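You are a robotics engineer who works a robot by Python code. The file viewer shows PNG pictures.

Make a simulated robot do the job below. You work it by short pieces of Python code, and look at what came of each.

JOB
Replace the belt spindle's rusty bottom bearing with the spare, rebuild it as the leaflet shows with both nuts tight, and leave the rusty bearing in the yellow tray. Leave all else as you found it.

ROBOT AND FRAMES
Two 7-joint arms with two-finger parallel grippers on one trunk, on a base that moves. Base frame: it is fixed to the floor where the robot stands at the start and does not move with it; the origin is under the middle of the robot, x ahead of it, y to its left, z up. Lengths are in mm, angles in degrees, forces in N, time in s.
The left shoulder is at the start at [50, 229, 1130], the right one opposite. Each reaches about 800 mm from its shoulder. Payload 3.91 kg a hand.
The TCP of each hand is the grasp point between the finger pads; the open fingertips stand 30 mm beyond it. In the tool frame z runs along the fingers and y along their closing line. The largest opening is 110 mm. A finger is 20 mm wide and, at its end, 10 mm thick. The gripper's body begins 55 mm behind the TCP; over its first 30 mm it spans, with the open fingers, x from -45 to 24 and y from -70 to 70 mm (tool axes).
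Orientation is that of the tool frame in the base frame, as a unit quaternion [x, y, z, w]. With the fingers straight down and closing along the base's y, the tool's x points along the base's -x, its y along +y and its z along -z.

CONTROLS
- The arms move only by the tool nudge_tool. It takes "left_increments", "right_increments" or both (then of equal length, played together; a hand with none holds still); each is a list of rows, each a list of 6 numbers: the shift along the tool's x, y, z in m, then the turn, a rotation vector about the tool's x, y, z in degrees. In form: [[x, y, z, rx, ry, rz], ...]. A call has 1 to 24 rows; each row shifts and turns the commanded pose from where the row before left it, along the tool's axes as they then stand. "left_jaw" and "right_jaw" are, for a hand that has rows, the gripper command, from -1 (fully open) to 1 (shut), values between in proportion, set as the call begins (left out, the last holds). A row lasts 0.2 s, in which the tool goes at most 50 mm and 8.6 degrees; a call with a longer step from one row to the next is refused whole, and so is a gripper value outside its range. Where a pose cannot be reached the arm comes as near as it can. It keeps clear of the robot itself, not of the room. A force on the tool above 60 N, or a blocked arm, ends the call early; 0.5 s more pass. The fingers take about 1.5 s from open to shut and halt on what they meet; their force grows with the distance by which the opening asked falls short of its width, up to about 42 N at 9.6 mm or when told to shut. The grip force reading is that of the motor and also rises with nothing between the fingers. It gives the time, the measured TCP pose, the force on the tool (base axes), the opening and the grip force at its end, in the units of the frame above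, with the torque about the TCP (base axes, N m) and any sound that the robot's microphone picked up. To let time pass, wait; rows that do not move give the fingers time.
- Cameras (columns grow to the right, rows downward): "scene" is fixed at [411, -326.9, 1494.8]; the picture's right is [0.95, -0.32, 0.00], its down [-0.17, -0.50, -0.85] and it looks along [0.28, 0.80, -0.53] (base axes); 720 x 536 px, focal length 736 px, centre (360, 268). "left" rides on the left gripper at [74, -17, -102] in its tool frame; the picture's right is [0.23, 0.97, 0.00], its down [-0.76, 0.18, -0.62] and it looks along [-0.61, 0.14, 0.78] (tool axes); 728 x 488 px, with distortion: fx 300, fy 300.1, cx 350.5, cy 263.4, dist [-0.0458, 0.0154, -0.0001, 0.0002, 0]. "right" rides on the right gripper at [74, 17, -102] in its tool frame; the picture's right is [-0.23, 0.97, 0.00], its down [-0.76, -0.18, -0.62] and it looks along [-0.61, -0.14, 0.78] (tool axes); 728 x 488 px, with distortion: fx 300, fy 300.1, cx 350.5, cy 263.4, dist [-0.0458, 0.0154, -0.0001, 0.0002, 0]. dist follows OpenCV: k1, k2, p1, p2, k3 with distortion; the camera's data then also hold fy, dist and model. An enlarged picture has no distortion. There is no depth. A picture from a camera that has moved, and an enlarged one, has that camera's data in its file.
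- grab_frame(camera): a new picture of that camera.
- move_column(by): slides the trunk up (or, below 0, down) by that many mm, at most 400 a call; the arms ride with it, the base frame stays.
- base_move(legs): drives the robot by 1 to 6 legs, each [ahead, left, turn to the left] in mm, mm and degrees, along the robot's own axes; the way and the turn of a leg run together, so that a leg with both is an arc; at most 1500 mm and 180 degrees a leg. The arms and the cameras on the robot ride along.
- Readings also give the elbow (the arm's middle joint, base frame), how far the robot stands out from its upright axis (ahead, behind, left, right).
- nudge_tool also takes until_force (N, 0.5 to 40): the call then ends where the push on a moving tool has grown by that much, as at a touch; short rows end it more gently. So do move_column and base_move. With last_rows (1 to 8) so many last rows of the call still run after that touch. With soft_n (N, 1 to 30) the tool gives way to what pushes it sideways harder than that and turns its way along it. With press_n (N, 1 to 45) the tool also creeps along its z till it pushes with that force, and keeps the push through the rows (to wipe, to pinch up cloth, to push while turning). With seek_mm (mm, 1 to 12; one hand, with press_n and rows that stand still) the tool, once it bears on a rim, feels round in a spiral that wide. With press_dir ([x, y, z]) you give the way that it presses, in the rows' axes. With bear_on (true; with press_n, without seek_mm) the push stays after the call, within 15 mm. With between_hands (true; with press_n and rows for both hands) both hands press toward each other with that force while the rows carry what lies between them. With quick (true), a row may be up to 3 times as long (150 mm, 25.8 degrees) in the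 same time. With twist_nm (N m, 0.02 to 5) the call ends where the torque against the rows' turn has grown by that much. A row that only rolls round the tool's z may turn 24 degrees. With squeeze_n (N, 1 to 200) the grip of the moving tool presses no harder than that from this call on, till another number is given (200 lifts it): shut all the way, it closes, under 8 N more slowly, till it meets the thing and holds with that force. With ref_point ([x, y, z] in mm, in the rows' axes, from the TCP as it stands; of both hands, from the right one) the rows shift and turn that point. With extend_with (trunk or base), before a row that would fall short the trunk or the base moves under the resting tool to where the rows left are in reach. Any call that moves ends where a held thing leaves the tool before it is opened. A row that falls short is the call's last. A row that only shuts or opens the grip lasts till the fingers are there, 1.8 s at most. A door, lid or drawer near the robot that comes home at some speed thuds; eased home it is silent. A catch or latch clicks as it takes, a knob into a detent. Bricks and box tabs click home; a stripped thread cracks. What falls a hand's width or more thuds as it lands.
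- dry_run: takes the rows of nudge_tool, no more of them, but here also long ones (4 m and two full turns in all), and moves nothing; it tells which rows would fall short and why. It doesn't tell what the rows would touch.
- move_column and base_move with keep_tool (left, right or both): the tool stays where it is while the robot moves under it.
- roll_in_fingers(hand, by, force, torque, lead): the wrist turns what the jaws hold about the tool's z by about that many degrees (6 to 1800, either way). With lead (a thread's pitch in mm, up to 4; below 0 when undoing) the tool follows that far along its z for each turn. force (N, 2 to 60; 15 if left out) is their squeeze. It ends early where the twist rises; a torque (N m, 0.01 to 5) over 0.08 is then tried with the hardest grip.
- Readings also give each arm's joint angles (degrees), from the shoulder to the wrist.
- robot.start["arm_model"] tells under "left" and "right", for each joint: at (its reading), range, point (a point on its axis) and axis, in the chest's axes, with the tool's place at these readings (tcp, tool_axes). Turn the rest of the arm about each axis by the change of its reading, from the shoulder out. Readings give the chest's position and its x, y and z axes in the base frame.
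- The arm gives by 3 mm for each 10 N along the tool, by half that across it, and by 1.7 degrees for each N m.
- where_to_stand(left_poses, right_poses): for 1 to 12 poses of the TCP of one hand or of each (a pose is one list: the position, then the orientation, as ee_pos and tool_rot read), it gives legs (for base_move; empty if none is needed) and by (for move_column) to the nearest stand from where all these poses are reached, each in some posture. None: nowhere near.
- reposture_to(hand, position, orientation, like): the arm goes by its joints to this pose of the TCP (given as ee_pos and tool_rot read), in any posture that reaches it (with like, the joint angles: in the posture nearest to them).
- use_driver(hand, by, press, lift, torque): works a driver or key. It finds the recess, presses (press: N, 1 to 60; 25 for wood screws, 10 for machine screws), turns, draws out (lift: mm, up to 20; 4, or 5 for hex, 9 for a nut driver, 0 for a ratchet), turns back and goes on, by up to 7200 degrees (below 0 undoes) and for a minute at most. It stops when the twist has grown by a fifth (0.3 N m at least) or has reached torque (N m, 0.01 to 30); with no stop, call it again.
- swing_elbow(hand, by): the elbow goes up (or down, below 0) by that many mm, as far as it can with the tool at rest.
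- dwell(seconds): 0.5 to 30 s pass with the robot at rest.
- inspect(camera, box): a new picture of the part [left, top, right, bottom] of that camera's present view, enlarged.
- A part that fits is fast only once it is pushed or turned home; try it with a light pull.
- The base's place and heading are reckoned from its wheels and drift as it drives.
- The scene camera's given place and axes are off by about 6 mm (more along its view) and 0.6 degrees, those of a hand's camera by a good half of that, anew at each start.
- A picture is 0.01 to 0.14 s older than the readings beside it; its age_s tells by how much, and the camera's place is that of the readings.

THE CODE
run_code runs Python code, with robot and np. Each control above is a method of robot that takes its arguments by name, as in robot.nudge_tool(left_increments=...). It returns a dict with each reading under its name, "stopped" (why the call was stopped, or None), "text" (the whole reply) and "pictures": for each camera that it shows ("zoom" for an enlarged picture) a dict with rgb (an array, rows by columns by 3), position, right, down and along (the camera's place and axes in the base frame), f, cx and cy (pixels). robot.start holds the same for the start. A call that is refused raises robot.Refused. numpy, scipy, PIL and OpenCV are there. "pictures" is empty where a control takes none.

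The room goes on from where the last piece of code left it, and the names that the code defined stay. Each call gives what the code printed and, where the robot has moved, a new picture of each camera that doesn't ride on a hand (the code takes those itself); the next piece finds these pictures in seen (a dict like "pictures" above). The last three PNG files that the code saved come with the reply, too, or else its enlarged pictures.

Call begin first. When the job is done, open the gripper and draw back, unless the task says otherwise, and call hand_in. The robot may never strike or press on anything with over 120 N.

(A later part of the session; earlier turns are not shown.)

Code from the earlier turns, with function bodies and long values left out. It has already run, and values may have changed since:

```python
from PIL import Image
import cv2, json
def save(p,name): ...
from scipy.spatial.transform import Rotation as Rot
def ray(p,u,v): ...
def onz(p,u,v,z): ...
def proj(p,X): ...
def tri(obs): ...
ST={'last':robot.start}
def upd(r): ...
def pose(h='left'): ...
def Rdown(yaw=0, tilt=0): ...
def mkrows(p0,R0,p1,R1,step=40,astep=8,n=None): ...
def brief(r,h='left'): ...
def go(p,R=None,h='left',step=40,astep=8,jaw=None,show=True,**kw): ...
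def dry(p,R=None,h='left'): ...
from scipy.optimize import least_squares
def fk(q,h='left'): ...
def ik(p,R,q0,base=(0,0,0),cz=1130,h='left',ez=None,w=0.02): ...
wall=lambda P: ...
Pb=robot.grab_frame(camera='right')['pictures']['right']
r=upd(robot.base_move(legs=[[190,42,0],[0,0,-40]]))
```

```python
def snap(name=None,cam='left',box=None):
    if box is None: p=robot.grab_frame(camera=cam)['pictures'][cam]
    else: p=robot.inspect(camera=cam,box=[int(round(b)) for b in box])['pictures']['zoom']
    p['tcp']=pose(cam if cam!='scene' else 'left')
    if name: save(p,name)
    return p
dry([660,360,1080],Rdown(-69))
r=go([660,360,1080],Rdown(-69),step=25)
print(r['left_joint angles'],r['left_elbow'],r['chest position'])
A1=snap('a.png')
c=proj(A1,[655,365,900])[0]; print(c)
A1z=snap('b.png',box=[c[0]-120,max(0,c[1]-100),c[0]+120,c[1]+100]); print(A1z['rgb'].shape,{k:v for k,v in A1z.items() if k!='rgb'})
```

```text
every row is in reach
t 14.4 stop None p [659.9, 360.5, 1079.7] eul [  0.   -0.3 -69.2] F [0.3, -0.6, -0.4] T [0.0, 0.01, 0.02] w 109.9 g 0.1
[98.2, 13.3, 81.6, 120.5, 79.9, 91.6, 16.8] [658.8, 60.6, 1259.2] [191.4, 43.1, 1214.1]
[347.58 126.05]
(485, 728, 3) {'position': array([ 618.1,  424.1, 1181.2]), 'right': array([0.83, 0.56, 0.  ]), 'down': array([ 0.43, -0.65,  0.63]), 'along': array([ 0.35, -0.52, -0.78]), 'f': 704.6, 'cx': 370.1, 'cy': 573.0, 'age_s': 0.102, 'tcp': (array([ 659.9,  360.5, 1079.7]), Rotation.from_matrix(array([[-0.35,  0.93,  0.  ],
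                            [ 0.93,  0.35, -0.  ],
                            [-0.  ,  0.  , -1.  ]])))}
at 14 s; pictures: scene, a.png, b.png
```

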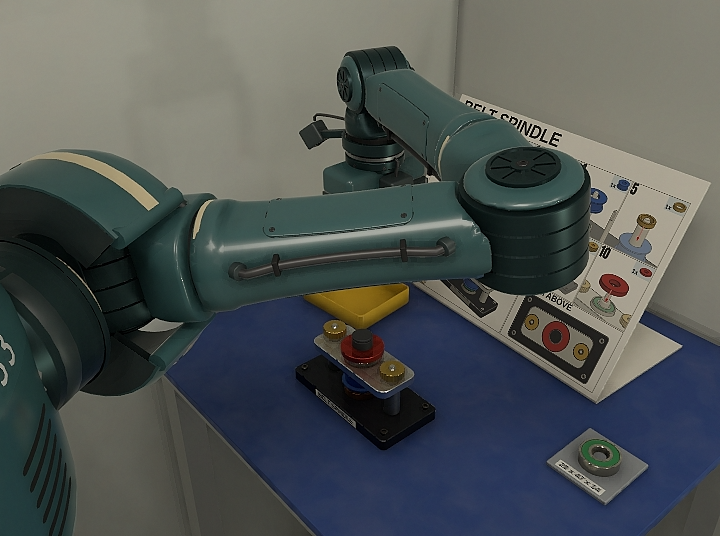

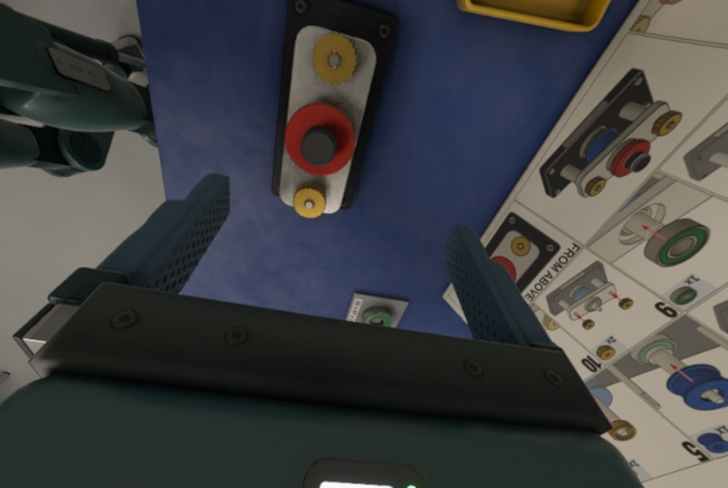

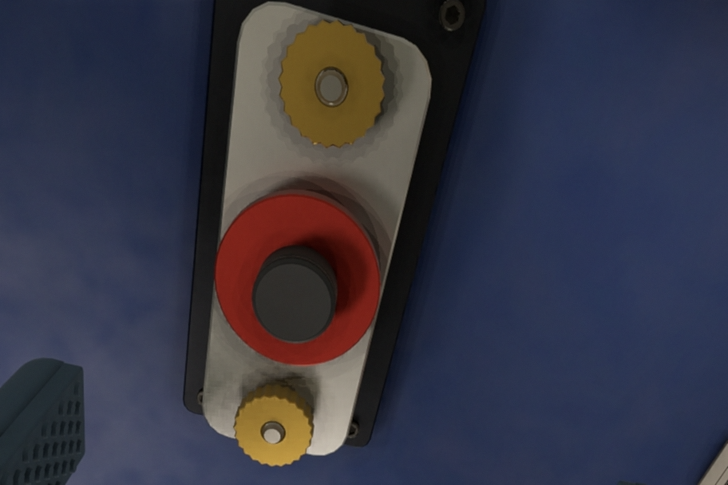

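```python
Sz=snap(cam='scene',box=[285,305,445,455])
print('studL',tri([(Sz,252,71),(A1z,331,87)]))
print('studR',tri([(Sz,457,219),(A1z,272,432)]))
print('cap',tri([(Sz,351,105),(A1z,293,301)]))
print('screw',tri([(Sz,575,357),(A1z,352,431)]))
sL=tri([(Sz,252,71),(A1z,331,87)])[0]; sR=tri([(Sz,457,219),(A1z,272,432)])[0]; cp=tri([(Sz,351,105),(A1z,293,301)])[0]
print(np.linalg.norm(sL-sR),np.degrees(np.arctan2(*(sL-sR)[[1,0]])))
def zoomat(X,name=None,cam='left',half=61,ref=None):
    if ref is None: ref=snap(cam=cam)
    c=proj(ref,X)[0]; H,W=ref['rgb'].shape[:2]; hh=half*H/W
    c[0]=np.clip(c[0],half,W-half); c[1]=np.clip(c[1],hh,H-hh)
    return snap(name,cam,[c[0]-half,c[1]-hh,c[0]+half,c[1]+hh])
for yaw in (-160,-115,-25,20,65): dry([cp[0],cp[1],1030],Rdown(yaw))
```

```text
studL (array([622.9 , 402.24, 936.  ]), array([4.26, 4.26]))
studR (array([661.4 , 297.76, 938.22]), array([4., 4.]))
cap (array([642.29, 349.53, 953.12]), array([4.06, 4.06]))
screw (array([702.84, 287.08, 874.59]), array([3.41, 3.41]))
111.36906912162846 110.22691230296321
every row is in reach
every row is in reach
every row is in reach
every row is in reach
every row is in reach
at 14 s; pictures: scene, 043_zoom.png
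```

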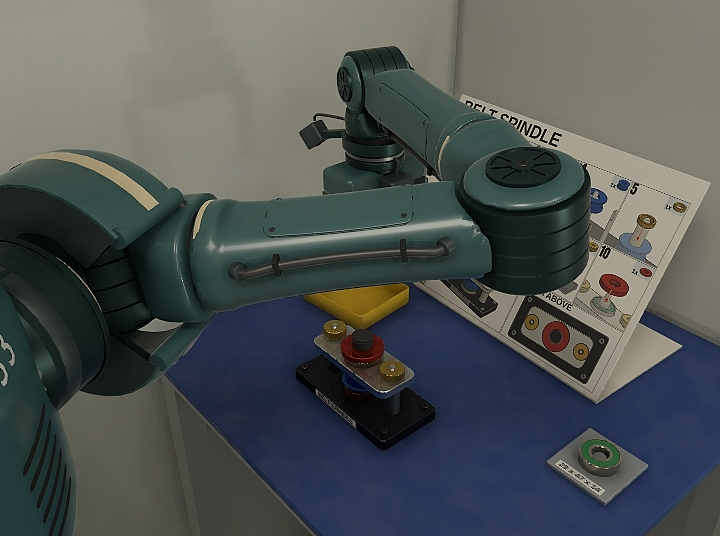

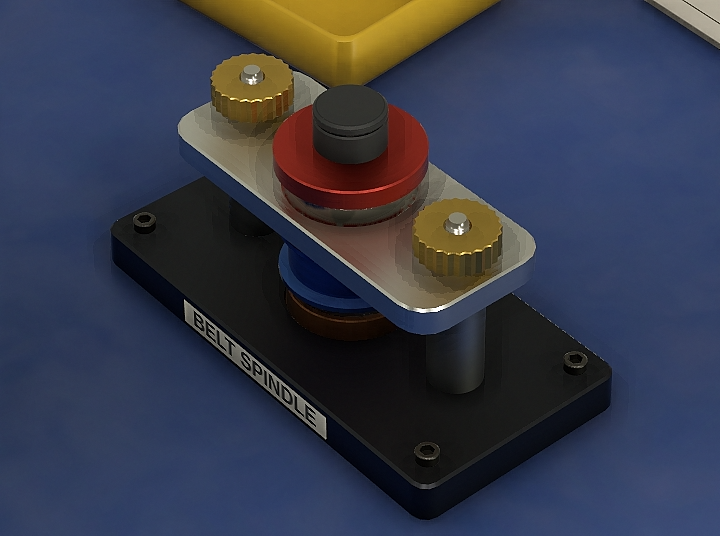

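```python
views=[]
def collect():
    ref=snap(); v={'ref':ref}
    for n,X in dict(sL=sL,sR=sR,cp=cp).items(): v[n]=zoomat(X,ref=ref)
    views.append(v)
for yaw,z,fw in [(-69,1030,15),(-115,1060,15),(-160,1030,10),(-20,1060,15),(21,1030,10),(70,1040,15),(-69,1100,-60)]:
    f=np.array([np.cos(np.radians(yaw)),np.sin(np.radians(yaw)),0])
    r=go(np.array([cp[0],cp[1],z])-fw*f*(1 if fw>0 else -1),Rdown(yaw),step=25)
    upd(robot.dwell(seconds=0.5))
    collect()
def crop(p,X,s=90):
    c=proj(p,X)[0]; x0,y0=int(c[0]-s),int(c[1]-s)
    return np.array(Image.fromarray(p['rgb']).crop((x0,y0,x0+2*s,y0+2*s))),(x0,y0)
M=np.vstack([np.hstack([crop(v[n],X)[0] for v in views]) for n,X in dict(sL=sL,sR=sR,cp=cp).items()])
Image.fromarray(M).save('a.png')
save(views[4]['ref'],'b.png')
```

```text
t 15.4 stop None p [637.4, 363.6, 1030.6] eul [ -0.4   0.2 -68.8] F [-0.6, 0.4, -0.1] T [-0.02, 0.01, 0.01] w 109.9 g 0.1
t 17.4 stop None p [647.8, 362.6, 1060.3] eul [  -0.1    0.2 -115.2] F [0.5, -0.2, 0.2] T [0.01, 0.01, 0.0] w 109.9 g 0.0
t 19.7 stop None p [650.3, 352.0, 1031.3] eul [   0.1    0.1 -160.1] F [-0.7, 0.7, 0.4] T [-0.02, -0.02, -0.01] w 109.9 g 0.0
t 24.4 stop None p [628.3, 354.5, 1059.6] eul [  0.   -0.1 -20. ] F [0.0, 0.2, 0.7] T [0.03, 0.0, -0.01] w 109.9 g 0.0
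t 26.4 stop None p [633.8, 345.3, 1029.0] eul [ 0.1 -0.  21.3] F [-0.9, 0.2, 0.7] T [0.01, -0.01, 0.0] w 109.9 g 0.1
t 28.6 stop None p [638.3, 336.0, 1040.2] eul [ 0.3 -0.1 70. ] F [-1.0, -0.5, 0.7] T [-0.01, 0.0, -0.01] w 109.9 g 0.1
t 33.1 stop None p [620.1, 407.2, 1099.1] eul [  0.1  -0.2 -69.2] F [0.6, 0.2, 0.2] T [0.01, 0.01, 0.01] w 109.9 g 0.1
at 34 s; pictures: scene, a.png, b.png
```

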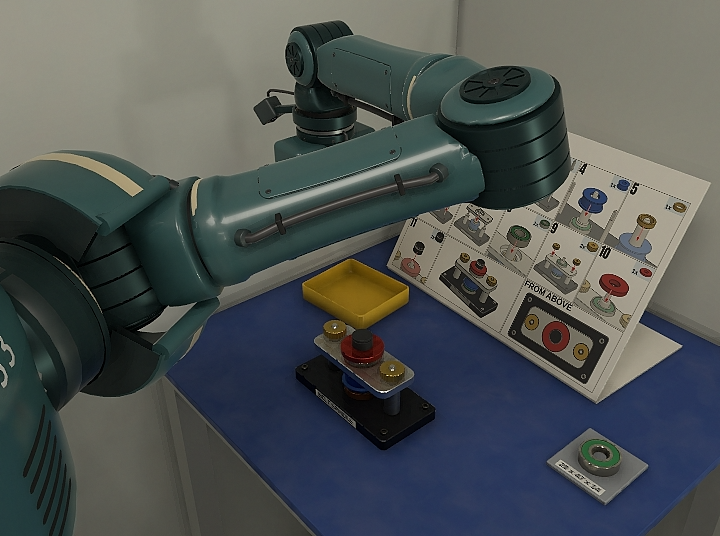

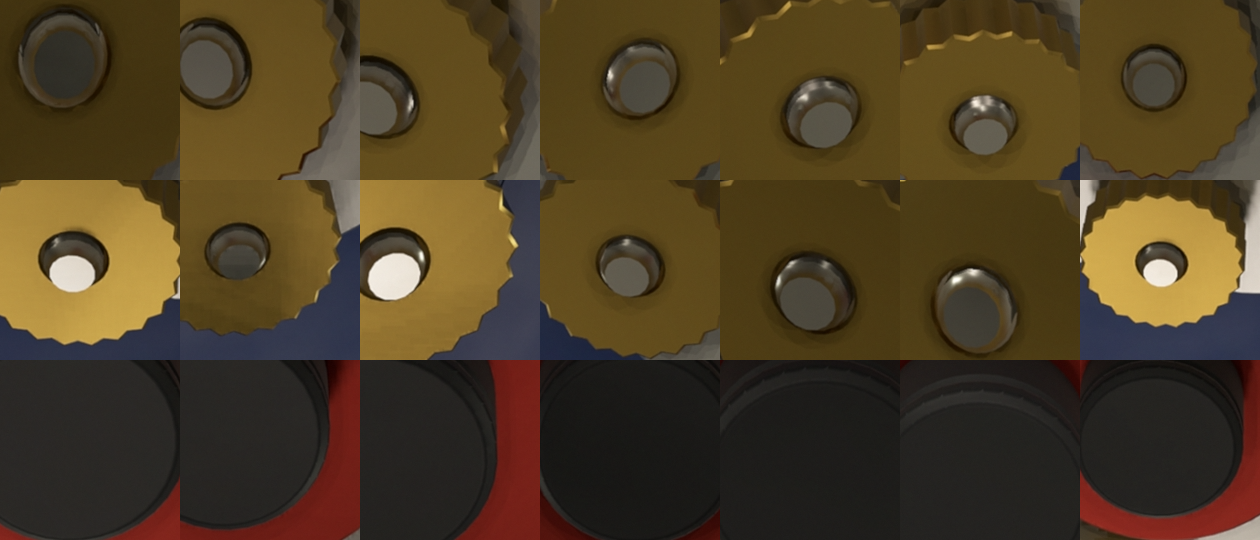

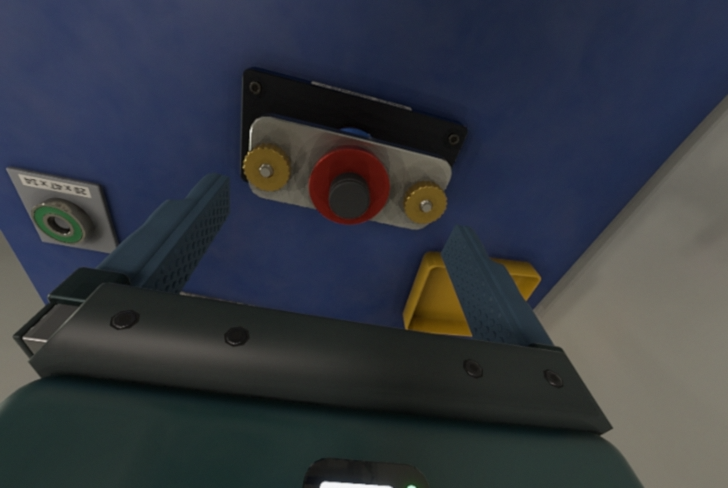

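```python
clk=dict(sL=[(65,66),(26,69),(13,106),(105,86),(106,124),(85,136),(74,83)],sR=[(72,93),(57,82),(34,96),(88,96),(88,123),(72,135),(80,92)])
obs=[]
for n,X in dict(sL=sL,sR=sR).items():
    for v,c in zip(views,clk[n]):
        _,(x0,y0)=crop(v[n],X); obs.append((n,v[n],x0+c[0],y0+c[1]))
def corr(p,x):
    q=dict(p); M=np.array([p['right'],p['down'],p['along']],float).T
    Rt=p['tcp'][1]
    q['position']=np.array(p['position'])+Rt.apply(x[:3])
    M2=M@Rot.from_rotvec(np.radians(x[3:6])).as_matrix()
    q['right'],q['down'],q['along']=M2.T
    return q
def res(x):
    P=dict(sL=x[6:9],sR=x[9:12]); e=[]
    for n,p,u,v in obs:
        q=corr(p,x); d=(P[n]-q['position'])@q['along']
        e+=list((proj(q,P[n])[0]-[u,v])*d/q['f']/0.3)
    return e+list(x[:3]/3)+list(x[3:6]/0.4)
s=least_squares(res,np.r_[np.zeros(6),sL,sR]); print(s.x); print(np.array(s.fun[:-6]).reshape(-1,2).T*0.3)
print('sd',np.sqrt(np.diag(np.linalg.inv(s.jac.T@s.jac))))
CAL=s.x[:6].copy(); SL=s.x[6:9].copy(); SR=s.x[9:12].copy()
print(np.linalg.norm(SL-SR),np.degrees(np.arctan2(*(SL-SR)[[1,0]])),(SL+SR)/2)
for v in views:
    p=v['ref']; print(p['tcp'][1].inv().apply(p['position']-p['tcp'][0]))
```

```text
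[ -1.46   4.69  -0.12  -0.02  -0.37   0.36 622.22 404.47 948.26 659.55 302.97 948.7 ]
[[ 0.23  0.57 -0.43 -0.49 -0.02 -0.1  -0.28  0.13  0.29  0.54 -0.01 -0.15 -0.11 -0.13]
 [-0.58  0.14  0.15  0.26 -0.32  0.27  0.02 -0.44  0.27  0.31  0.05 -0.36  0.62 -0.37]]
sd [0.79 0.66 2.97 0.15 0.16 0.3  0.35 0.5  3.44 0.33 0.46 3.5 ]
108.14608592247909 110.19075523666693 [640.89 353.72 948.48]
[  74.12  -18.82 -102.08]
[  74.06  -18.08 -101.77]
[ 74.88 -17.86 -99.72]
[  75.01  -17.6  -101.65]
[  73.88  -17.25 -100.86]
[  74.22  -17.5  -101.13]
[  74.31  -17.91 -100.94]
at 34 s; pictures: none, as the robot has not moved
```

```python
def camM(p): return np.array([p['right'],p['down'],p['along']],float).T
RCT=Rot.concatenate([v['ref']['tcp'][1].inv()*Rot.from_matrix(camM(v['ref'])) for v in views]).mean()
PCT=np.mean([v['ref']['tcp'][1].inv().apply(v['ref']['position']-v['ref']['tcp'][0]) for v in views],0)
print(RCT.as_matrix().round(4).tolist(),PCT)
def campose(p):
    R=Rot.from_matrix(camM(p))*RCT.inv(); return np.array(p['position'])-R.apply(PCT),R
def eul(R): return (R*Rot.from_quat([0,1,0,0]).inv()).as_euler('xyz',degrees=True)
log=[]
for i in range(8):
    sg=1 if i%2==0 else -1
    r=upd(robot.nudge_tool(left_increments=[[0,0,0.01*sg,0,0,0]]))
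    p=snap(); a,b=campose(p)
    z=zoomat(SL,ref=p); log.append(z)
    print(r['left_ee_pos'],eul(pose()[1]),'cam',a,eul(b),r['chest position'])
r=upd(robot.dwell(seconds=1)); print(r['left_ee_pos'],campose(snap())[0])
r=upd(robot.dwell(seconds=1)); print(r['left_ee_pos'],campose(snap())[0])
M=np.vstack([np.hstack([crop(corr(z,CAL),SL,60)[0] for z in log[k::2]]) for k in (0,1)])
Image.fromarray(M).resize((960,480)).save('a.png')
```

```text
[[0.2275, -0.7617, -0.6067], [0.9738, 0.1773, 0.1425], [-0.001, -0.6232, 0.782]] [  74.36  -17.86 -101.16]
[620.9, 407.6, 1089.1] [  0.04  -0.25 -69.06] cam [ 622.85  406.93 1089.89] [  0.07  -0.18 -69.  ] [191.4, 41.5, 1212.9]
[620.2, 405.4, 1098.0] [  0.04  -0.25 -69.06] cam [ 620.85  407.25 1100.38] [  0.05  -0.1  -69.01] [191.3, 41.3, 1212.9]
[620.0, 406.0, 1089.0] [  0.04  -0.25 -69.06] cam [ 619.95  405.85 1089.94] [  0.09  -0.21 -69.04] [191.6, 41.5, 1212.9]
[618.9, 406.3, 1098.6] [  0.04  -0.25 -69.06] cam [ 618.69  406.44 1100.22] [  0.01  -0.22 -68.99] [191.3, 41.3, 1212.9]
[620.1, 406.4, 1090.7] [  0.04  -0.25 -69.06] cam [ 620.35  405.73 1089.95] [  0.01  -0.16 -69.  ] [191.6, 41.5, 1212.9]
[619.1, 406.5, 1100.3] [  0.04  -0.25 -69.06] cam [ 619.69  405.92 1100.61] [  0.09  -0.03 -69.08] [191.3, 41.3, 1212.9]
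[621.3, 406.4, 1088.4] [  0.04  -0.25 -69.06] cam [ 620.63  406.26 1089.82] [  0.02  -0.14 -69.02] [191.5, 41.5, 1212.9]
[620.6, 406.2, 1100.2] [  0.04  -0.25 -69.06] cam [ 621.09  405.23 1101.22] [ -0.03  -0.15 -68.98] [191.3, 41.3, 1212.9]
[620.8, 406.4, 1100.0] [ 621.2   405.43 1101.03]
[620.7, 406.4, 1100.0] [ 621.2   405.44 1101.02]
at 40 s; pictures: scene, a.png
```

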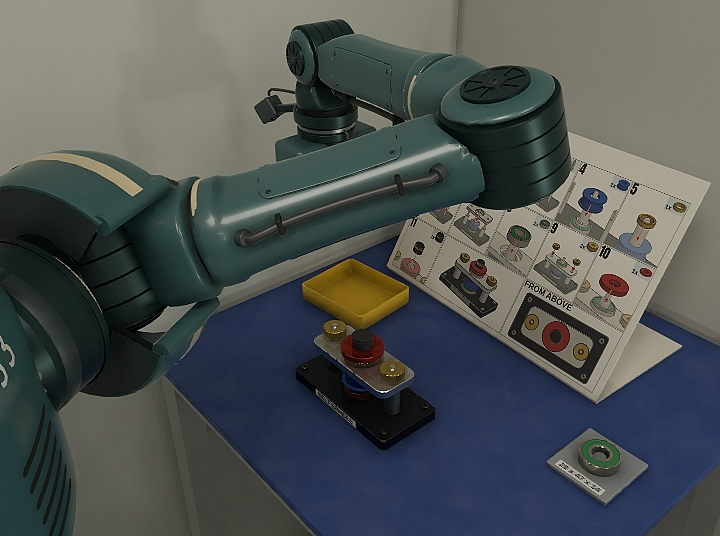

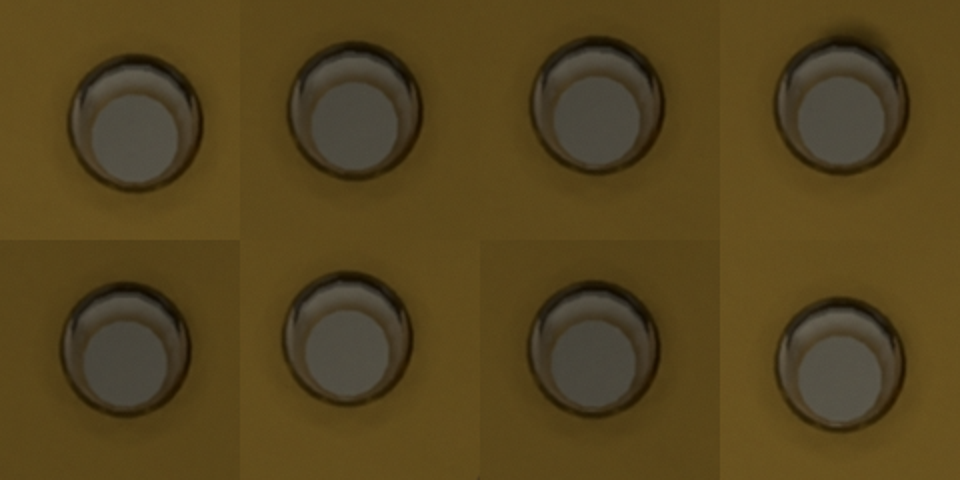

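```python
from scipy.ndimage import map_coordinates, gaussian_filter
CMD={'p':np.array([620.2,406.35,1099.4]),'R':Rot.from_euler('xyz',[0.04,-0.2,-69.04],degrees=True)*Rot.from_quat([0,1,0,0])}
ERR=[]
YAW=-69.8
def send(rows,jaw=None,show=True,**kw):
    a={'left_increments':rows}
    if jaw is not None: a['left_jaw']=float(jaw)
    r=upd(robot.nudge_tool(**a,**kw))
    for row in rows:
        CMD['p']=CMD['p']+CMD['R'].apply(np.array(row[:3])*1000); CMD['R']=CMD['R']*Rot.from_rotvec(np.radians(row[3:]))
    e=pose()[0]-CMD['p']; ERR.append(e)
    if show or r['stopped']:
        brief(r); print('    cmd',CMD['p'],'meas-cmd',e, r.get('sound',''))
    return r
def mv(p=None,yaw=None,R=None,step=30,astep=8,jaw=None,show=True,hold=0,**kw):
    if p is None: p=CMD['p']
    if R is None: R=CMD['R'] if yaw is None else Rdown(yaw)
    rows=mkrows(CMD['p'],CMD['R'],p,R,step,astep)+[[0.0]*6]*hold
    for i in range(0,len(rows),24):
        r=send(rows[i:i+24],jaw,show and i+24>=len(rows),**kw)
        if r['stopped']: break
    return r
def snap(name=None,cam='left',box=None):
    if box is None: p=robot.grab_frame(camera=cam)['pictures'][cam]
    else: p=robot.inspect(camera=cam,box=[int(round(b)) for b in box])['pictures']['zoom']
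    if cam=='left':
        p['tcp']=(CMD['p'].copy(),CMD['R']); p['raw']=(np.array(p['position']),camM(p)); place(p,CAL)
    if name: save(p,name)
    return p
def place(p,x):
    t,R=p['tcp']; p['position']=t+R.apply(PCT+x[:3])
    p['right'],p['down'],p['along']=(R*RCT*Rot.from_rotvec(np.radians(x[3:6]))).as_matrix().T
    return p
def fitc(p,C,r0,w=1.5,n=72,angs=None,fixr=False,sig=1.2,it=2,chan=None,sign=0):
    img=p['rgb'].astype(float)
    img=np.stack([gaussian_filter(img[...,k],sig) for k in range(3)],-1)
    if chan is not None: img=(img@np.array(chan,float))[...,None]
    C=np.array(C,float); r=r0
    A=np.linspace(0,2*np.pi,n,endpoint=False) if angs is None else np.radians(angs)
    H,W=img.shape[:2]
    for k in range(it):
        ts=np.linspace(-w,w,61); pts=[]
        for a in A:
            d=np.array([np.cos(a),np.sin(a),0]); X=C+np.outer(r+ts,d); uv=proj(p,X)
            if uv.min()<2 or uv[:,0].max()>W-3 or uv[:,1].max()>H-3: continue
            pr=np.stack([map_coordinates(img[...,c],[uv[:,1],uv[:,0]],order=1) for c in range(img.shape[2])],1)
            g=np.gradient(pr,axis=0); g=np.linalg.norm(g,axis=1) if sign==0 else sign*g[:,0]
            pts.append(X[np.argmax(g)])
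        pts=np.array(pts)
        f=lambda x: np.linalg.norm(pts[:,:2]-x[:2],axis=1)-(r0 if fixr else x[2])
        s=least_squares(f,[C[0],C[1],r],loss='cauchy',f_scale=0.1)
        C[:2]=s.x[:2]; r=r0 if fixr else s.x[2]; w=max(0.6,w*0.5)
    return C,r,float(np.mean(np.abs(s.fun)<0.2))
def draw(p,circs,name=None,gain=1.0):
    im=np.clip(p['rgb']*float(gain),0,255).astype(np.uint8).copy()
    for C,r in circs:
        A=np.linspace(0,2*np.pi,48,endpoint=False)
        for uv in proj(p,np.array(C)+r*np.stack([np.cos(A),np.sin(A),0*A],1)):
            if np.all(np.abs(uv)<5000): cv2.circle(im,(int(round(uv[0]*8)),int(round(uv[1]*8))),8,(0,255,255),-1,cv2.LINE_AA,3)
    if name: Image.fromarray(im).save(name)
    return im
C0=(SL+SR)/2
views2=[]
for z,yaws in [(1025,[-69.8,-115,-160,-20,25,70]),(1085,[70,10,-50,-110,-160])]:
  for yaw in yaws:
    mv([C0[0],C0[1],z],yaw,hold=2,show=False); print(yaw,ERR[-1],eul(pose()[1]))
    ref=snap(); v={'ref':ref}
    for n,X in dict(sL=SL,sR=SR).items():
        v[n]=zoomat(X,ref=ref)
    views2.append(v)
M=np.vstack([np.hstack([crop(v[n],X,55)[0] for v in views2]) for n,X in dict(sL=SL,sR=SR).items()])
Image.fromarray(M).save('a.png')
```

```text
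-69.8 [-0.19  1.18 -0.8 ] [  0.13  -0.19 -69.54]
-115 [-0.99 -0.22  0.  ] [   0.03   -0.16 -114.91]
-160 [ 1.71 -1.12  0.8 ] [  -0.04   -0.23 -160.19]
-20 [-0.09 -1.22 -0.8 ] [  0.25  -0.07 -19.81]
25 [-0.29 -0.32 -2.  ] [-0.09  0.14 25.29]
70 [ 0.01 -0.22  0.2 ] [ 0.2   0.28 70.3 ]
70 [ 1.81 -1.22  0.9 ] [ 0.    0.   70.05]
10 [ 0.81  0.68 -0.5 ] [0.   0.   9.98]
-50 [ 0.51  0.68 -1.4 ] [ -0.01  -0.26 -50.05]
-110 [ 0.91  0.18 -0.1 ] [   0.03   -0.16 -109.95]
-160 [ 0.71  1.78 -0.2 ] [  -0.04   -0.23 -160.08]
at 62 s; pictures: scene, a.png
```

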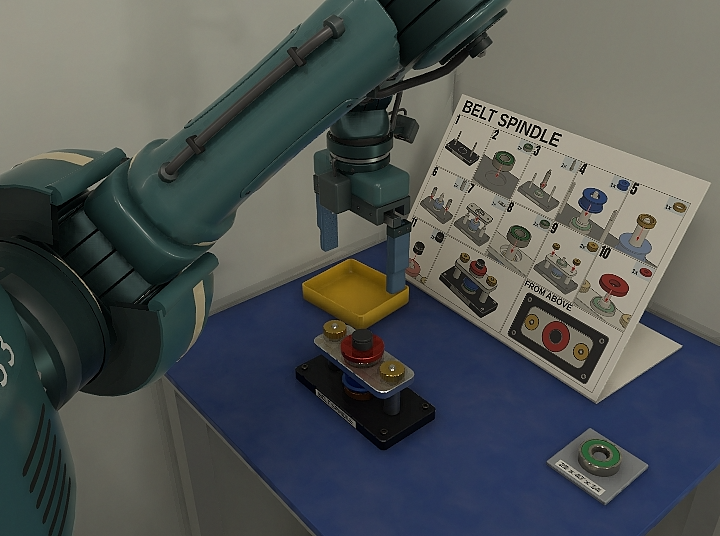

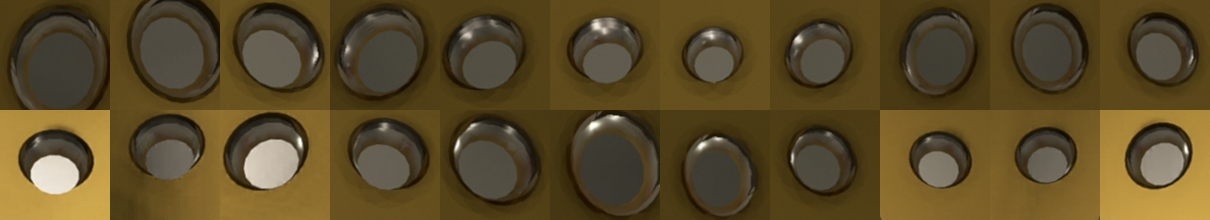

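```python
print(ST['last']['left_joint angles'],ST['last']['left_elbow'],ST['last']['chest position'])
clk2=dict(sL=[(61,68),(60,52),(50,59),(57,61),(49,65),(56,63),(54,64),(51,60),(59,56),(59,53),(60,56)],sR=[(55,64),(60,49),(51,54),(52,58),(53,58),(59,61),(54,64),(50,54),(58,59),(57,54),(62,52)])
obs2=[]
for n,X in dict(sL=SL,sR=SR).items():
    for v,c in zip(views2,clk2[n]):
        _,(x0,y0)=crop(v[n],X,55); obs2.append((n,v[n],x0+c[0],y0+c[1]))
def place(p,x):
    t=p['tcp'][0]; R=Rot.from_matrix(p['raw'][1])*RCT.inv(); p['position']=t+R.apply(PCT+x[:3])
    p['right'],p['down'],p['along']=(R*RCT*Rot.from_rotvec(np.radians(x[3:6]))).as_matrix().T
    return p
def res2(x):
    P=dict(sL=x[6:9],sR=x[9:12]); e=[]
    for n,p,u,v in obs2:
        q=place(dict(p),x); d=(P[n]-q['position'])@q['along']
        e+=list((proj(q,P[n])[0]-[u,v])*d/q['f']/0.2)
    return e+list(x[:3]/[3,3,1])+list(x[3:6]/0.4)
s=least_squares(res2,np.r_[CAL,SL,SR]); print(s.x); print(np.array(s.fun[:-6]).reshape(-1,2).T*0.2)
print('sd',np.sqrt(np.diag(np.linalg.inv(s.jac.T@s.jac))))
CAL=s.x[:6].copy(); SL=s.x[6:9].copy(); SR=s.x[9:12].copy(); C0=(SL+SR)/2
print(np.linalg.norm(SL-SR),np.degrees(np.arctan2(*(SL-SR)[[1,0]])),C0)
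# finger tips in camera
pf=snap(); 
for y in (55,-55):
    print([proj(pf,CMD['p']+CMD['R'].apply([x,y,30]))[0] for x in (10,-10)])
a=snap('a.png',box=[170,150,291,231]); b=snap('b.png',box=[410,200,531,281])
for p,y,nm in ((a,-55,'a.png'),(b,55,'b.png')):
    im=p['rgb'].copy()
    for x in (10,-10):
        for z in (30,20,10,0): cv2.circle(im,tuple(int(t) for t in proj(p,CMD['p']+CMD['R'].apply([x,y,z]))[0]),2,(255,255,0),-1)
    Image.fromarray(im).save(nm)
```

```text
[132.2, 9.9, 92.9, 124.6, 57.8, 59.9, -64.0] [596.0, 90.6, 1416.0] [191.2, 42.1, 1213.7]
[ -1.77   3.26   0.04  -0.02   0.16   0.07 622.04 404.11 949.55 660.25 303.28 949.2 ]
[[ 0.09 -0.2   0.51 -0.29  0.51 -0.4  -0.22  0.24  0.02 -0.03 -0.48  0.05 -0.29  0.84 -0.08  0.19 -0.39 -0.07  0.39  0.2  -0.03 -0.54]
 [-0.55  0.31 -0.25  0.16  0.1   0.15 -0.46  0.11  0.06  0.28  0.11 -0.79  0.75 -0.08 -0.03  0.13 -0.07 -0.52  0.68 -0.45  0.15  0.22]]
sd [0.67 0.58 1.   0.1  0.25 0.31 0.36 0.29 1.36 0.36 0.3  1.34]
107.82817136865759 110.75377730487608 [641.15 353.69 949.38]
[array([455.69, 220.06]), array([439.73, 251.21])]
[array([231.33, 172.64]), array([231.77, 210.79])]
at 62 s; pictures: a.png, b.png
```

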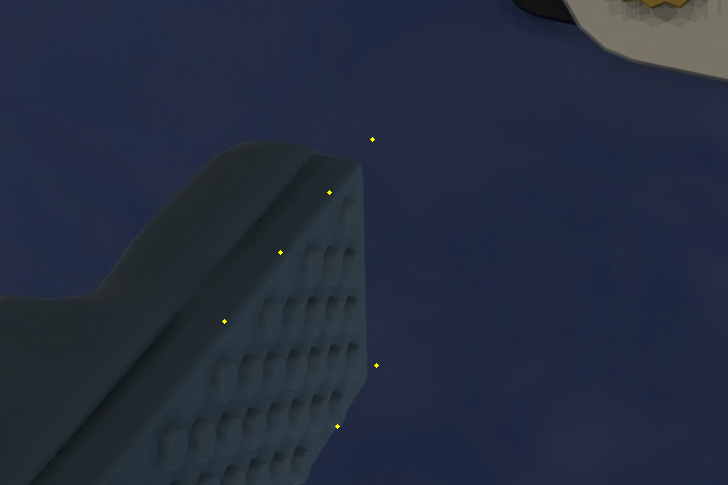

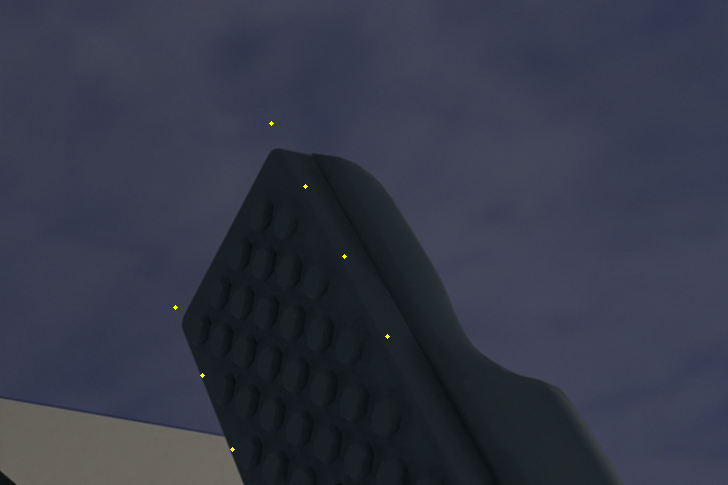

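```python
fob=[(a,360,162,1,-55),(a,367,381,-1,-55),(b,275,148,1,55),(b,181,322,-1,55)]
def res3(x):
    e=res2(x)[:-6]+list(x[:3]/3)+list(x[3:6]/0.4)+[(x[12]-10)/0.7]
    for p,u,v,sx,y in fob:
        q=place(dict(p),x); R=Rot.from_matrix(p['raw'][1])*RCT.inv(); X=p['tcp'][0]+R.apply([sx*x[12],y,30]); d=(X-q['position'])@q['along']
        e+=list((proj(q,X)[0]-[u,v])*d/q['f']/0.2)
    return e
s=least_squares(res3,np.r_[CAL,SL,SR,10]); print(s.x, np.array(s.fun[-8:])*0.2)
print('sd',np.sqrt(np.diag(np.linalg.inv(s.jac.T@s.jac))))
CAL=s.x[:6].copy(); SL=s.x[6:9].copy(); SR=s.x[9:12].copy(); C0=(SL+SR)/2
print(np.linalg.norm(SL-SR),np.degrees(np.arctan2(*(SL-SR)[[1,0]])),C0)
for v in views2:
    for p in v.values(): place(p,CAL)
mv([C0[0]+10,C0[1],1060],-160,hold=2)
V1=zoomat(C0-[0,0,50],'a.png',half=135)
mv([C0[0]-60,C0[1]-25,1020],20,hold=2)
V2=zoomat(C0-[0,0,50],'b.png',half=135)
Sz=snap('c.png',cam='scene',box=[290,315,440,452])
```

```text
[ -1.27   3.29   2.69  -0.08   0.11   0.12 622.04 404.31 946.31 660.25 303.07 945.98   9.57] [ 0.1   0.05 -0.08 -0.1  -0.01 -0.13  0.08  0.13]
sd [0.25 0.31 0.23 0.06 0.1  0.09 0.12 0.12 0.34 0.12 0.12 0.35 0.11]
108.20676515874295 110.67693712508785 [641.14 353.69 946.14]
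t 62.6 stop None p [651.0, 355.1, 1057.7] eul [  -0.    -0.2 -160. ] F [-0.2, -0.5, 0.2] T [0.01, 0.0, 0.0] w 109.9 g 0.2
    cmd [ 651.14  353.69 1060.  ] meas-cmd [-0.14  1.41 -2.3 ] 
t 68.0 stop None p [581.3, 328.6, 1020.4] eul [-0.2  0.2 20.1] F [-0.4, -0.2, 0.3] T [-0.04, 0.01, -0.03] w 109.9 g 0.1
    cmd [ 581.14  328.69 1020.  ] meas-cmd [ 0.16 -0.09  0.4 ]
at 68 s; pictures: scene, a.png, b.png, c.png
```

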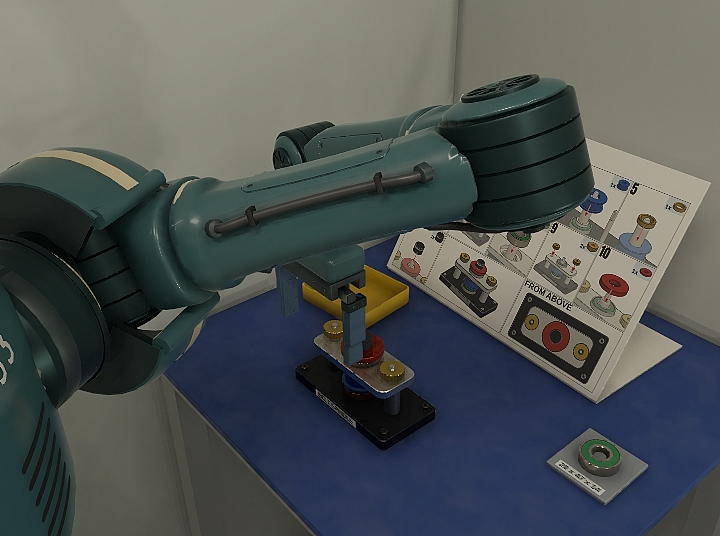

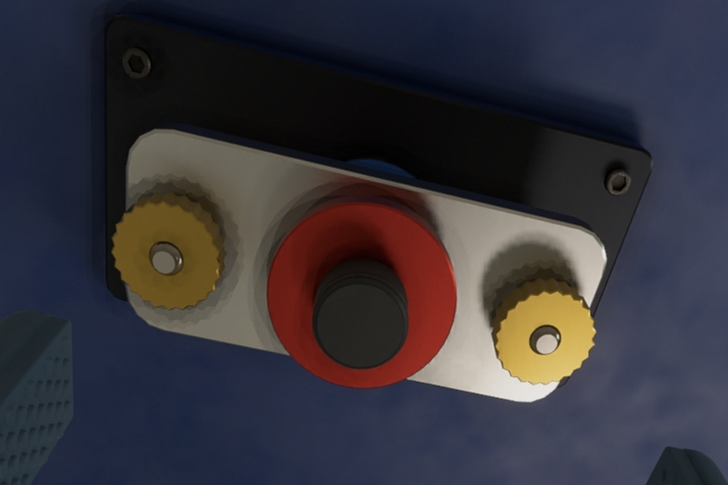

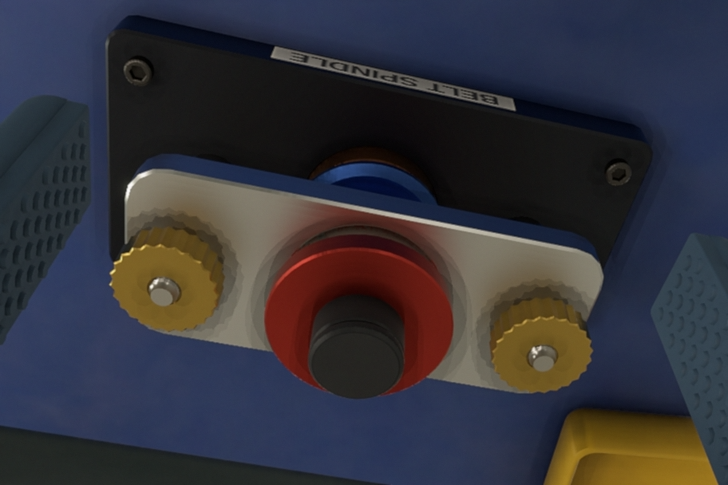

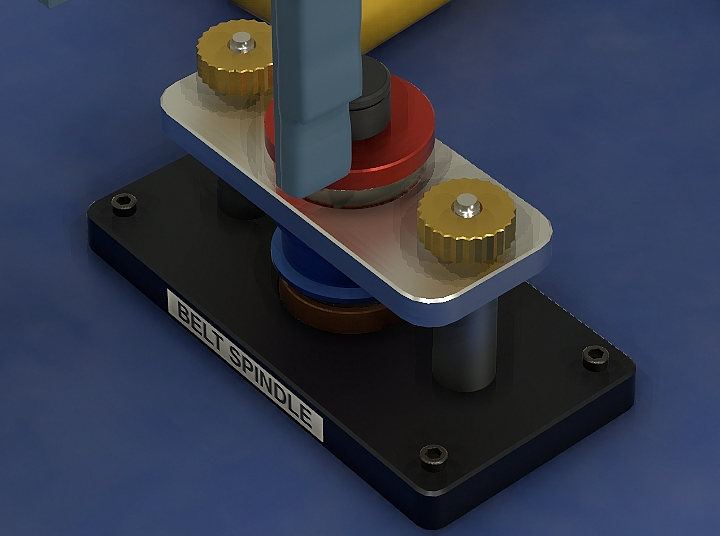

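```python
TH=np.radians(20.7); U=np.array([np.cos(TH),np.sin(TH),0]); Vv=np.array([-np.sin(TH),np.cos(TH),0]); YAW=20.7-90
def W(u,v,z): return np.array([C0[0],C0[1],0])+u*U+v*Vv+[0,0,z]
def uvz(X): d=np.array(X)-[C0[0],C0[1],0]; return np.array([d@U,d@Vv,d[2]])
for z in (855,860,865,870):
    print(z,[uvz(onz(p,u,v,z))[:2] for p,u,v in [(V2,137,71),(V2,619,173),(V1,136,62),(V1,619,181)]])
print([uvz(onz(p,u,v,SL[2])) for p,u,v in [(V2,162,295),(V2,543,361),(V1,165,260),(V1,546,342)]])
```

```text
855 [array([-24.55, -84.62]), array([-24.49,  87.52]), array([29.37, 84.12]), array([ 29.48, -86.8 ])]
860 [array([-26.7 , -83.32]), array([-26.65,  85.56]), array([30.25, 82.9 ]), array([ 30.36, -85.2 ])]
865 [array([-28.86, -82.01]), array([-28.8 ,  83.61]), array([31.13, 81.67]), array([ 31.24, -83.61])]
870 [array([-31.01, -80.7 ]), array([-30.95,  81.65]), array([32.01, 80.45]), array([ 32.11, -82.02])]
[array([ -3.63, -53.79, 946.31]), array([ -3.78,  52.81, 946.31]), array([  0.83,  53.39, 946.31]), array([  0.76, -54.21, 946.31])]
at 68 s; pictures: none, as the robot has not moved
```

```python
upd(robot.dwell(seconds=1)); print(pose()[0],ST['last']['left_joint angles'],ST['last']['chest position'])
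za=zoomat(SL); zb=zoomat(SR)
print(za['raw'][0],za['position'],V2['position'],V2['f'],V2['cx'],V2['cy'])
Image.fromarray(np.hstack([draw(za,[(SL,2.5)],gain=1.5),draw(zb,[(SR,2.5)],gain=1.5)])).save('a.png')
draw(V2,[(SL,2.5),(SR,2.5)],'b.png')
```

```text
[ 581.3  328.6 1020.4] [109.3, 10.1, 95.9, 139.2, 84.1, 69.8, 93.5] [191.4, 41.6, 1215.4]
[ 517.9  288.  1123. ] [ 517.6   290.2  1118.65] [ 517.61  290.18 1118.65] 791.9 411.6 336.6
at 69 s; pictures: scene, a.png, b.png
```

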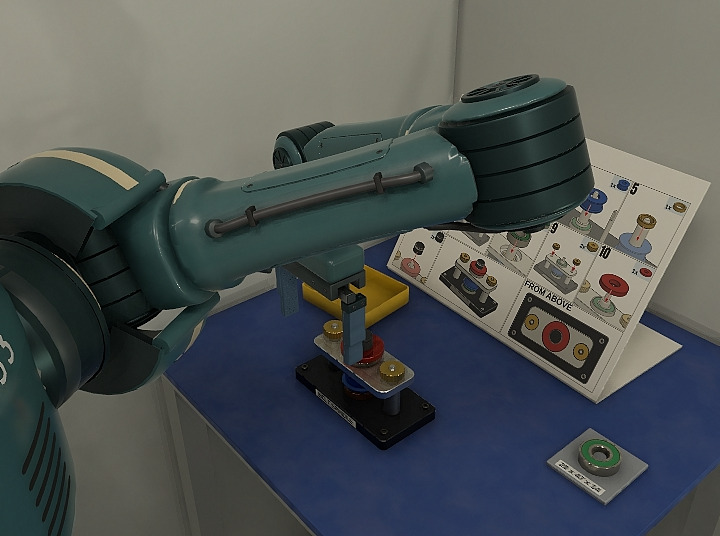

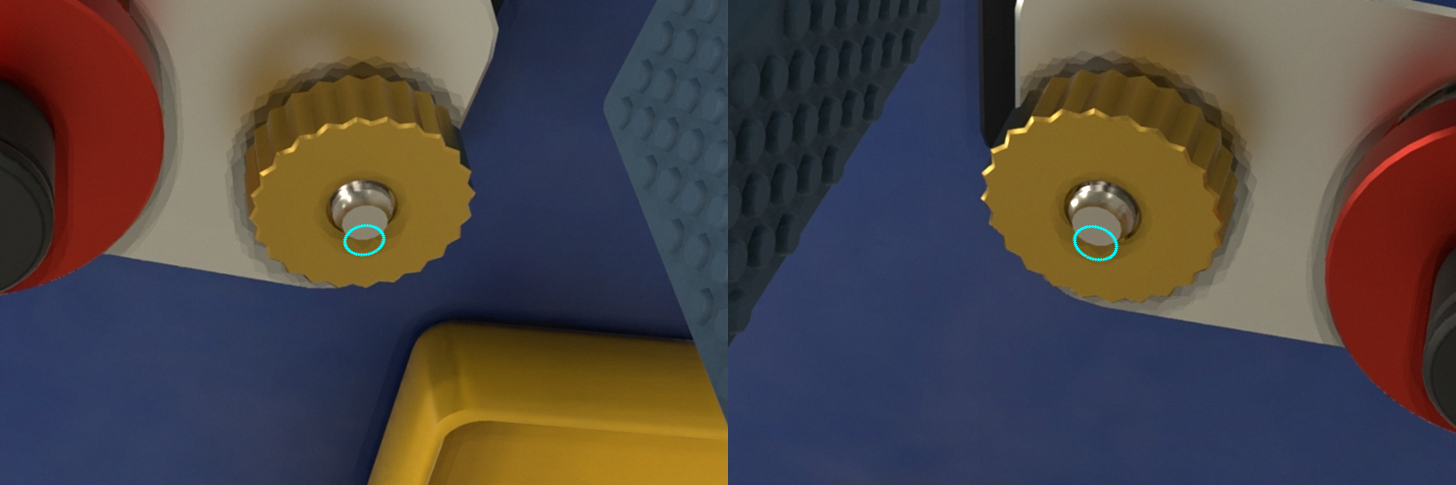

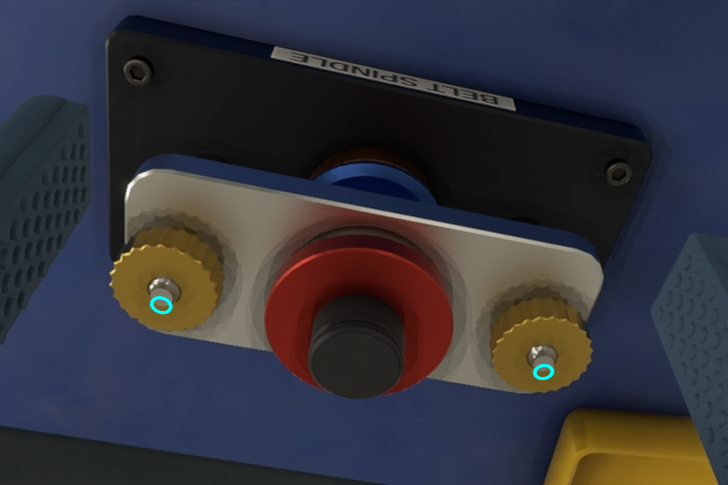

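```python
SL=W(0,54,946);SR=W(0,-54,946)
ob={'V1':(V1,[(165,260),(546,342),None,None,(136,62),(619,181)]),
    'V2':(V2,[(543,361),(162,295),(619,173),(137,71),None,None]),
    'S':(Sz,[(241,37),(466,200),(124,202),(433,454),None,(595,355)])}
def feats(x): return [SL,SR,W(-x[0],x[1],x[2]),W(-x[0],-x[1],x[2]),W(x[0],x[1],x[2]),W(x[0],-x[1],x[2])]
def shift(p,d,rv=None):
    q=dict(p); q['position']=np.array(p['position'])+d
    if rv is not None: q['right'],q['down'],q['along']=(camM(p)@Rot.from_rotvec(np.radians(rv)).as_matrix()).T
    return q
def res4(x):
    F=feats(x); e=[]
    for q,cl in [(shift(V1,x[3:6]),ob['V1'][1]),(shift(V2,x[6:9]),ob['V2'][1]),(shift(Sz,x[9:12],x[12:15]),ob['S'][1])]:
        for X,c in zip(F,cl):
            if c: e+=list(proj(q,X)[0]-c)
    return e+list(x[3:9]/1.5)+list(x[9:12]/8)+list(x[12:15]/0.6)
s=least_squares(res4,np.r_[30,82,865,np.zeros(12)]); print(s.x,s.fun)
SCR=feats(s.x)[2:]; SCAL=s.x[9:15].copy()
def sc(p): return shift(p,SCAL[:3],SCAL[3:])
Sq=sc(Sz); Sz0=sc(snap(cam='scene',box=[285,305,445,455]))
def hz(p,u,v,XY):
    # height at which pixel ray passes the vertical line XY
    d=ray(p,u,v); o=p['position']; t=((np.array(XY)[:2]-o[:2])@d[:2])/(d[:2]@d[:2]); return o+t*d
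print('cap top',hz(Sz0,351,105,C0),C0)
print('nut top R',hz(Sq,467,207,SR))
print('plate corner',[uvz(onz(Sq,425,297,z)) for z in (928,930,932)])
print('base corner top/bottom',[uvz(onz(Sq,430,494,z)) for z in (858,860,862)],[uvz(onz(Sq,430,529,z)) for z in (846,848,850)])
mv(W(0,0,1040),YAW,hold=2)
Sq=sc(snap(cam='scene',box=[302,312,422,402]))
draw(Sq,[(W(0,0,961),12),(W(0,0,947),25),(W(0,0,938),25),(W(0,-54,943),15),(W(0,-54,931),15),(W(0,54,943),15),(W(0,0,868),23.5)],'a.png',1.5)
```

```text
[ 33.41  77.93 881.62  -0.74   0.14   0.13   1.65   0.87   1.88  -0.86   5.9   -3.1    0.46  -0.16   0.6 ] [-0.46 -0.03  0.24 -0.12  0.36  0.01 -0.19  0.23  0.04  0.62  0.16  0.25 -0.27 -0.41 -0.   -0.21  0.48  0.84 -0.33 -0.34 -0.29 -0.79  0.24  0.35
 -0.11 -0.08 -0.49  0.1   0.09  1.1   0.58  1.26 -0.11  0.74 -0.39  0.77 -0.26  1.  ]
cap top [641.58 353.54 961.28] [641.14 353.69 946.14]
nut top R [660.64 303.01 943.22]
plate corner [array([-24.21, -63.38, 928.  ]), array([-25.73, -65.11, 930.  ]), array([-27.26, -66.83, 932.  ])]
base corner top/bottom [array([-29.07, -71.75, 858.  ]), array([-30.41, -73.26, 860.  ]), array([-31.75, -74.77, 862.  ])] [array([-30.78, -73.81, 846.  ]), array([-32.1 , -75.28, 848.  ]), array([-33.41, -76.75, 850.  ])]
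t 71.9 stop None p [641.2, 354.3, 1041.1] eul [  0.   -0.3 -69.2] F [0.4, 0.0, 0.6] T [0.0, 0.01, -0.04] w 109.9 g 0.2
    cmd [ 641.14  353.69 1040.  ] meas-cmd [0.06 0.61 1.1 ]
at 72 s; pictures: scene, a.png
```

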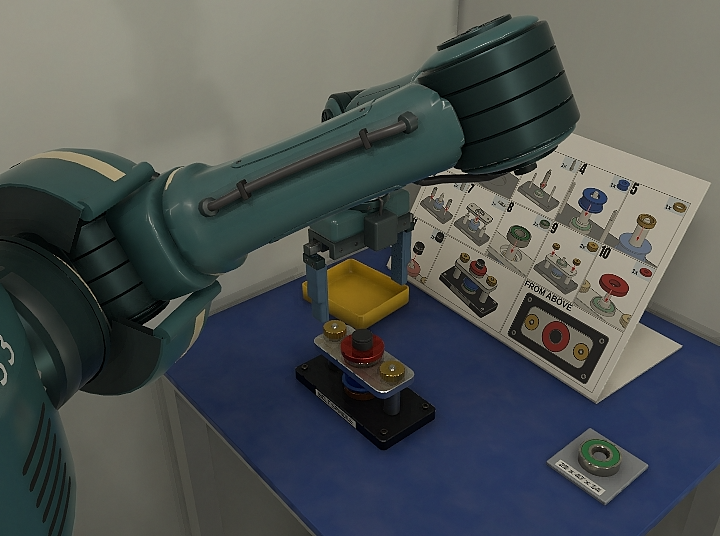

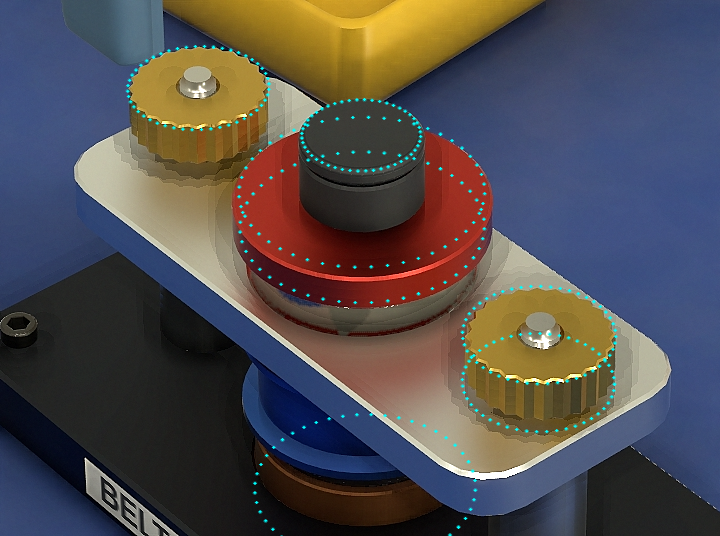

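```python
Sf=sc(snap(cam='scene'))
for n,uv in dict(baseNR=(384,449),spare=(600,470),tray1=(361,329),tray2=(409,303),tray3=(303,297),corner=(143,345),leafR=(598,403),leafL=(388,268),edge=(313,535),edge2=(640,535),edge3=(719,465),padN=(605,503),padL=(547,462),padR=(648,467)).items(): print(n,uvz(onz(Sf,*uv,865)))
qnow=np.array(ST['last']['left_joint angles']); print(qnow,ST['last']['left_elbow'])
for u,v in [(-100,120),(-100,190),(-30,150),(40,150),(120,50),(120,-20),(120,-90),(120,-160),(0,-160),(0,-230),(-90,-160),(-110,0),(90,-250),(110,170)]:
    rows=mkrows(CMD['p'],CMD['R'],W(u,v,1020),Rdown(YAW),60)+mkrows(W(u,v,1020),Rdown(YAW),W(u,v,897),Rdown(YAW),60)
    print((u,v),robot.dry_run(left_increments=rows)['text'][:150])
```

```text
baseNR [-41.02 -87.19 865.  ]
spare [ 121.89 -268.19  865.  ]
tray1 [ 89.59 110.66 865.  ]
tray2 [187.09 114.23 865.  ]
tray3 [ 75.19 232.07 865.  ]
corner [-166.04  280.39  865.  ]
leafR [ 214.13 -201.51  865.  ]
leafL [230.41 210.51 865.  ]
edge [-176.02 -130.29  865.  ]
edge2 [  78.24 -346.01  865.  ]
edge3 [ 229.89 -350.31  865.  ]
padN [  86.3  -299.02  865.  ]
padL [  86.48 -222.29  865.  ]
padR [ 166.62 -300.39  865.  ]
[116.2  12.8  94.8 126.   74.5  67.   16.9] [639.4, 74.4, 1347.2]
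(-100, 120) every row is in reach
(-100, 190) every row is in reach
(-30, 150) every row is in reach
(40, 150) every row is in reach
(120, 50) every row is in reach
(120, -20) every row is in reach
(120, -90) every row is in reach
(120, -160) every row is in reach
(0, -160) every row is in reach
(0, -230) every row is in reach
(-90, -160) every row is in reach
(-110, 0) left hand would fall short: row 2, 3, 4 (row 2: joint 4 at its end (1 is at the shoulder); short by 22.0 mm and 0.0 degrees; another posture of the ar
(90, -250) every row is in reach
(110, 170) every row is in reach
at 72 s; pictures: scene
```

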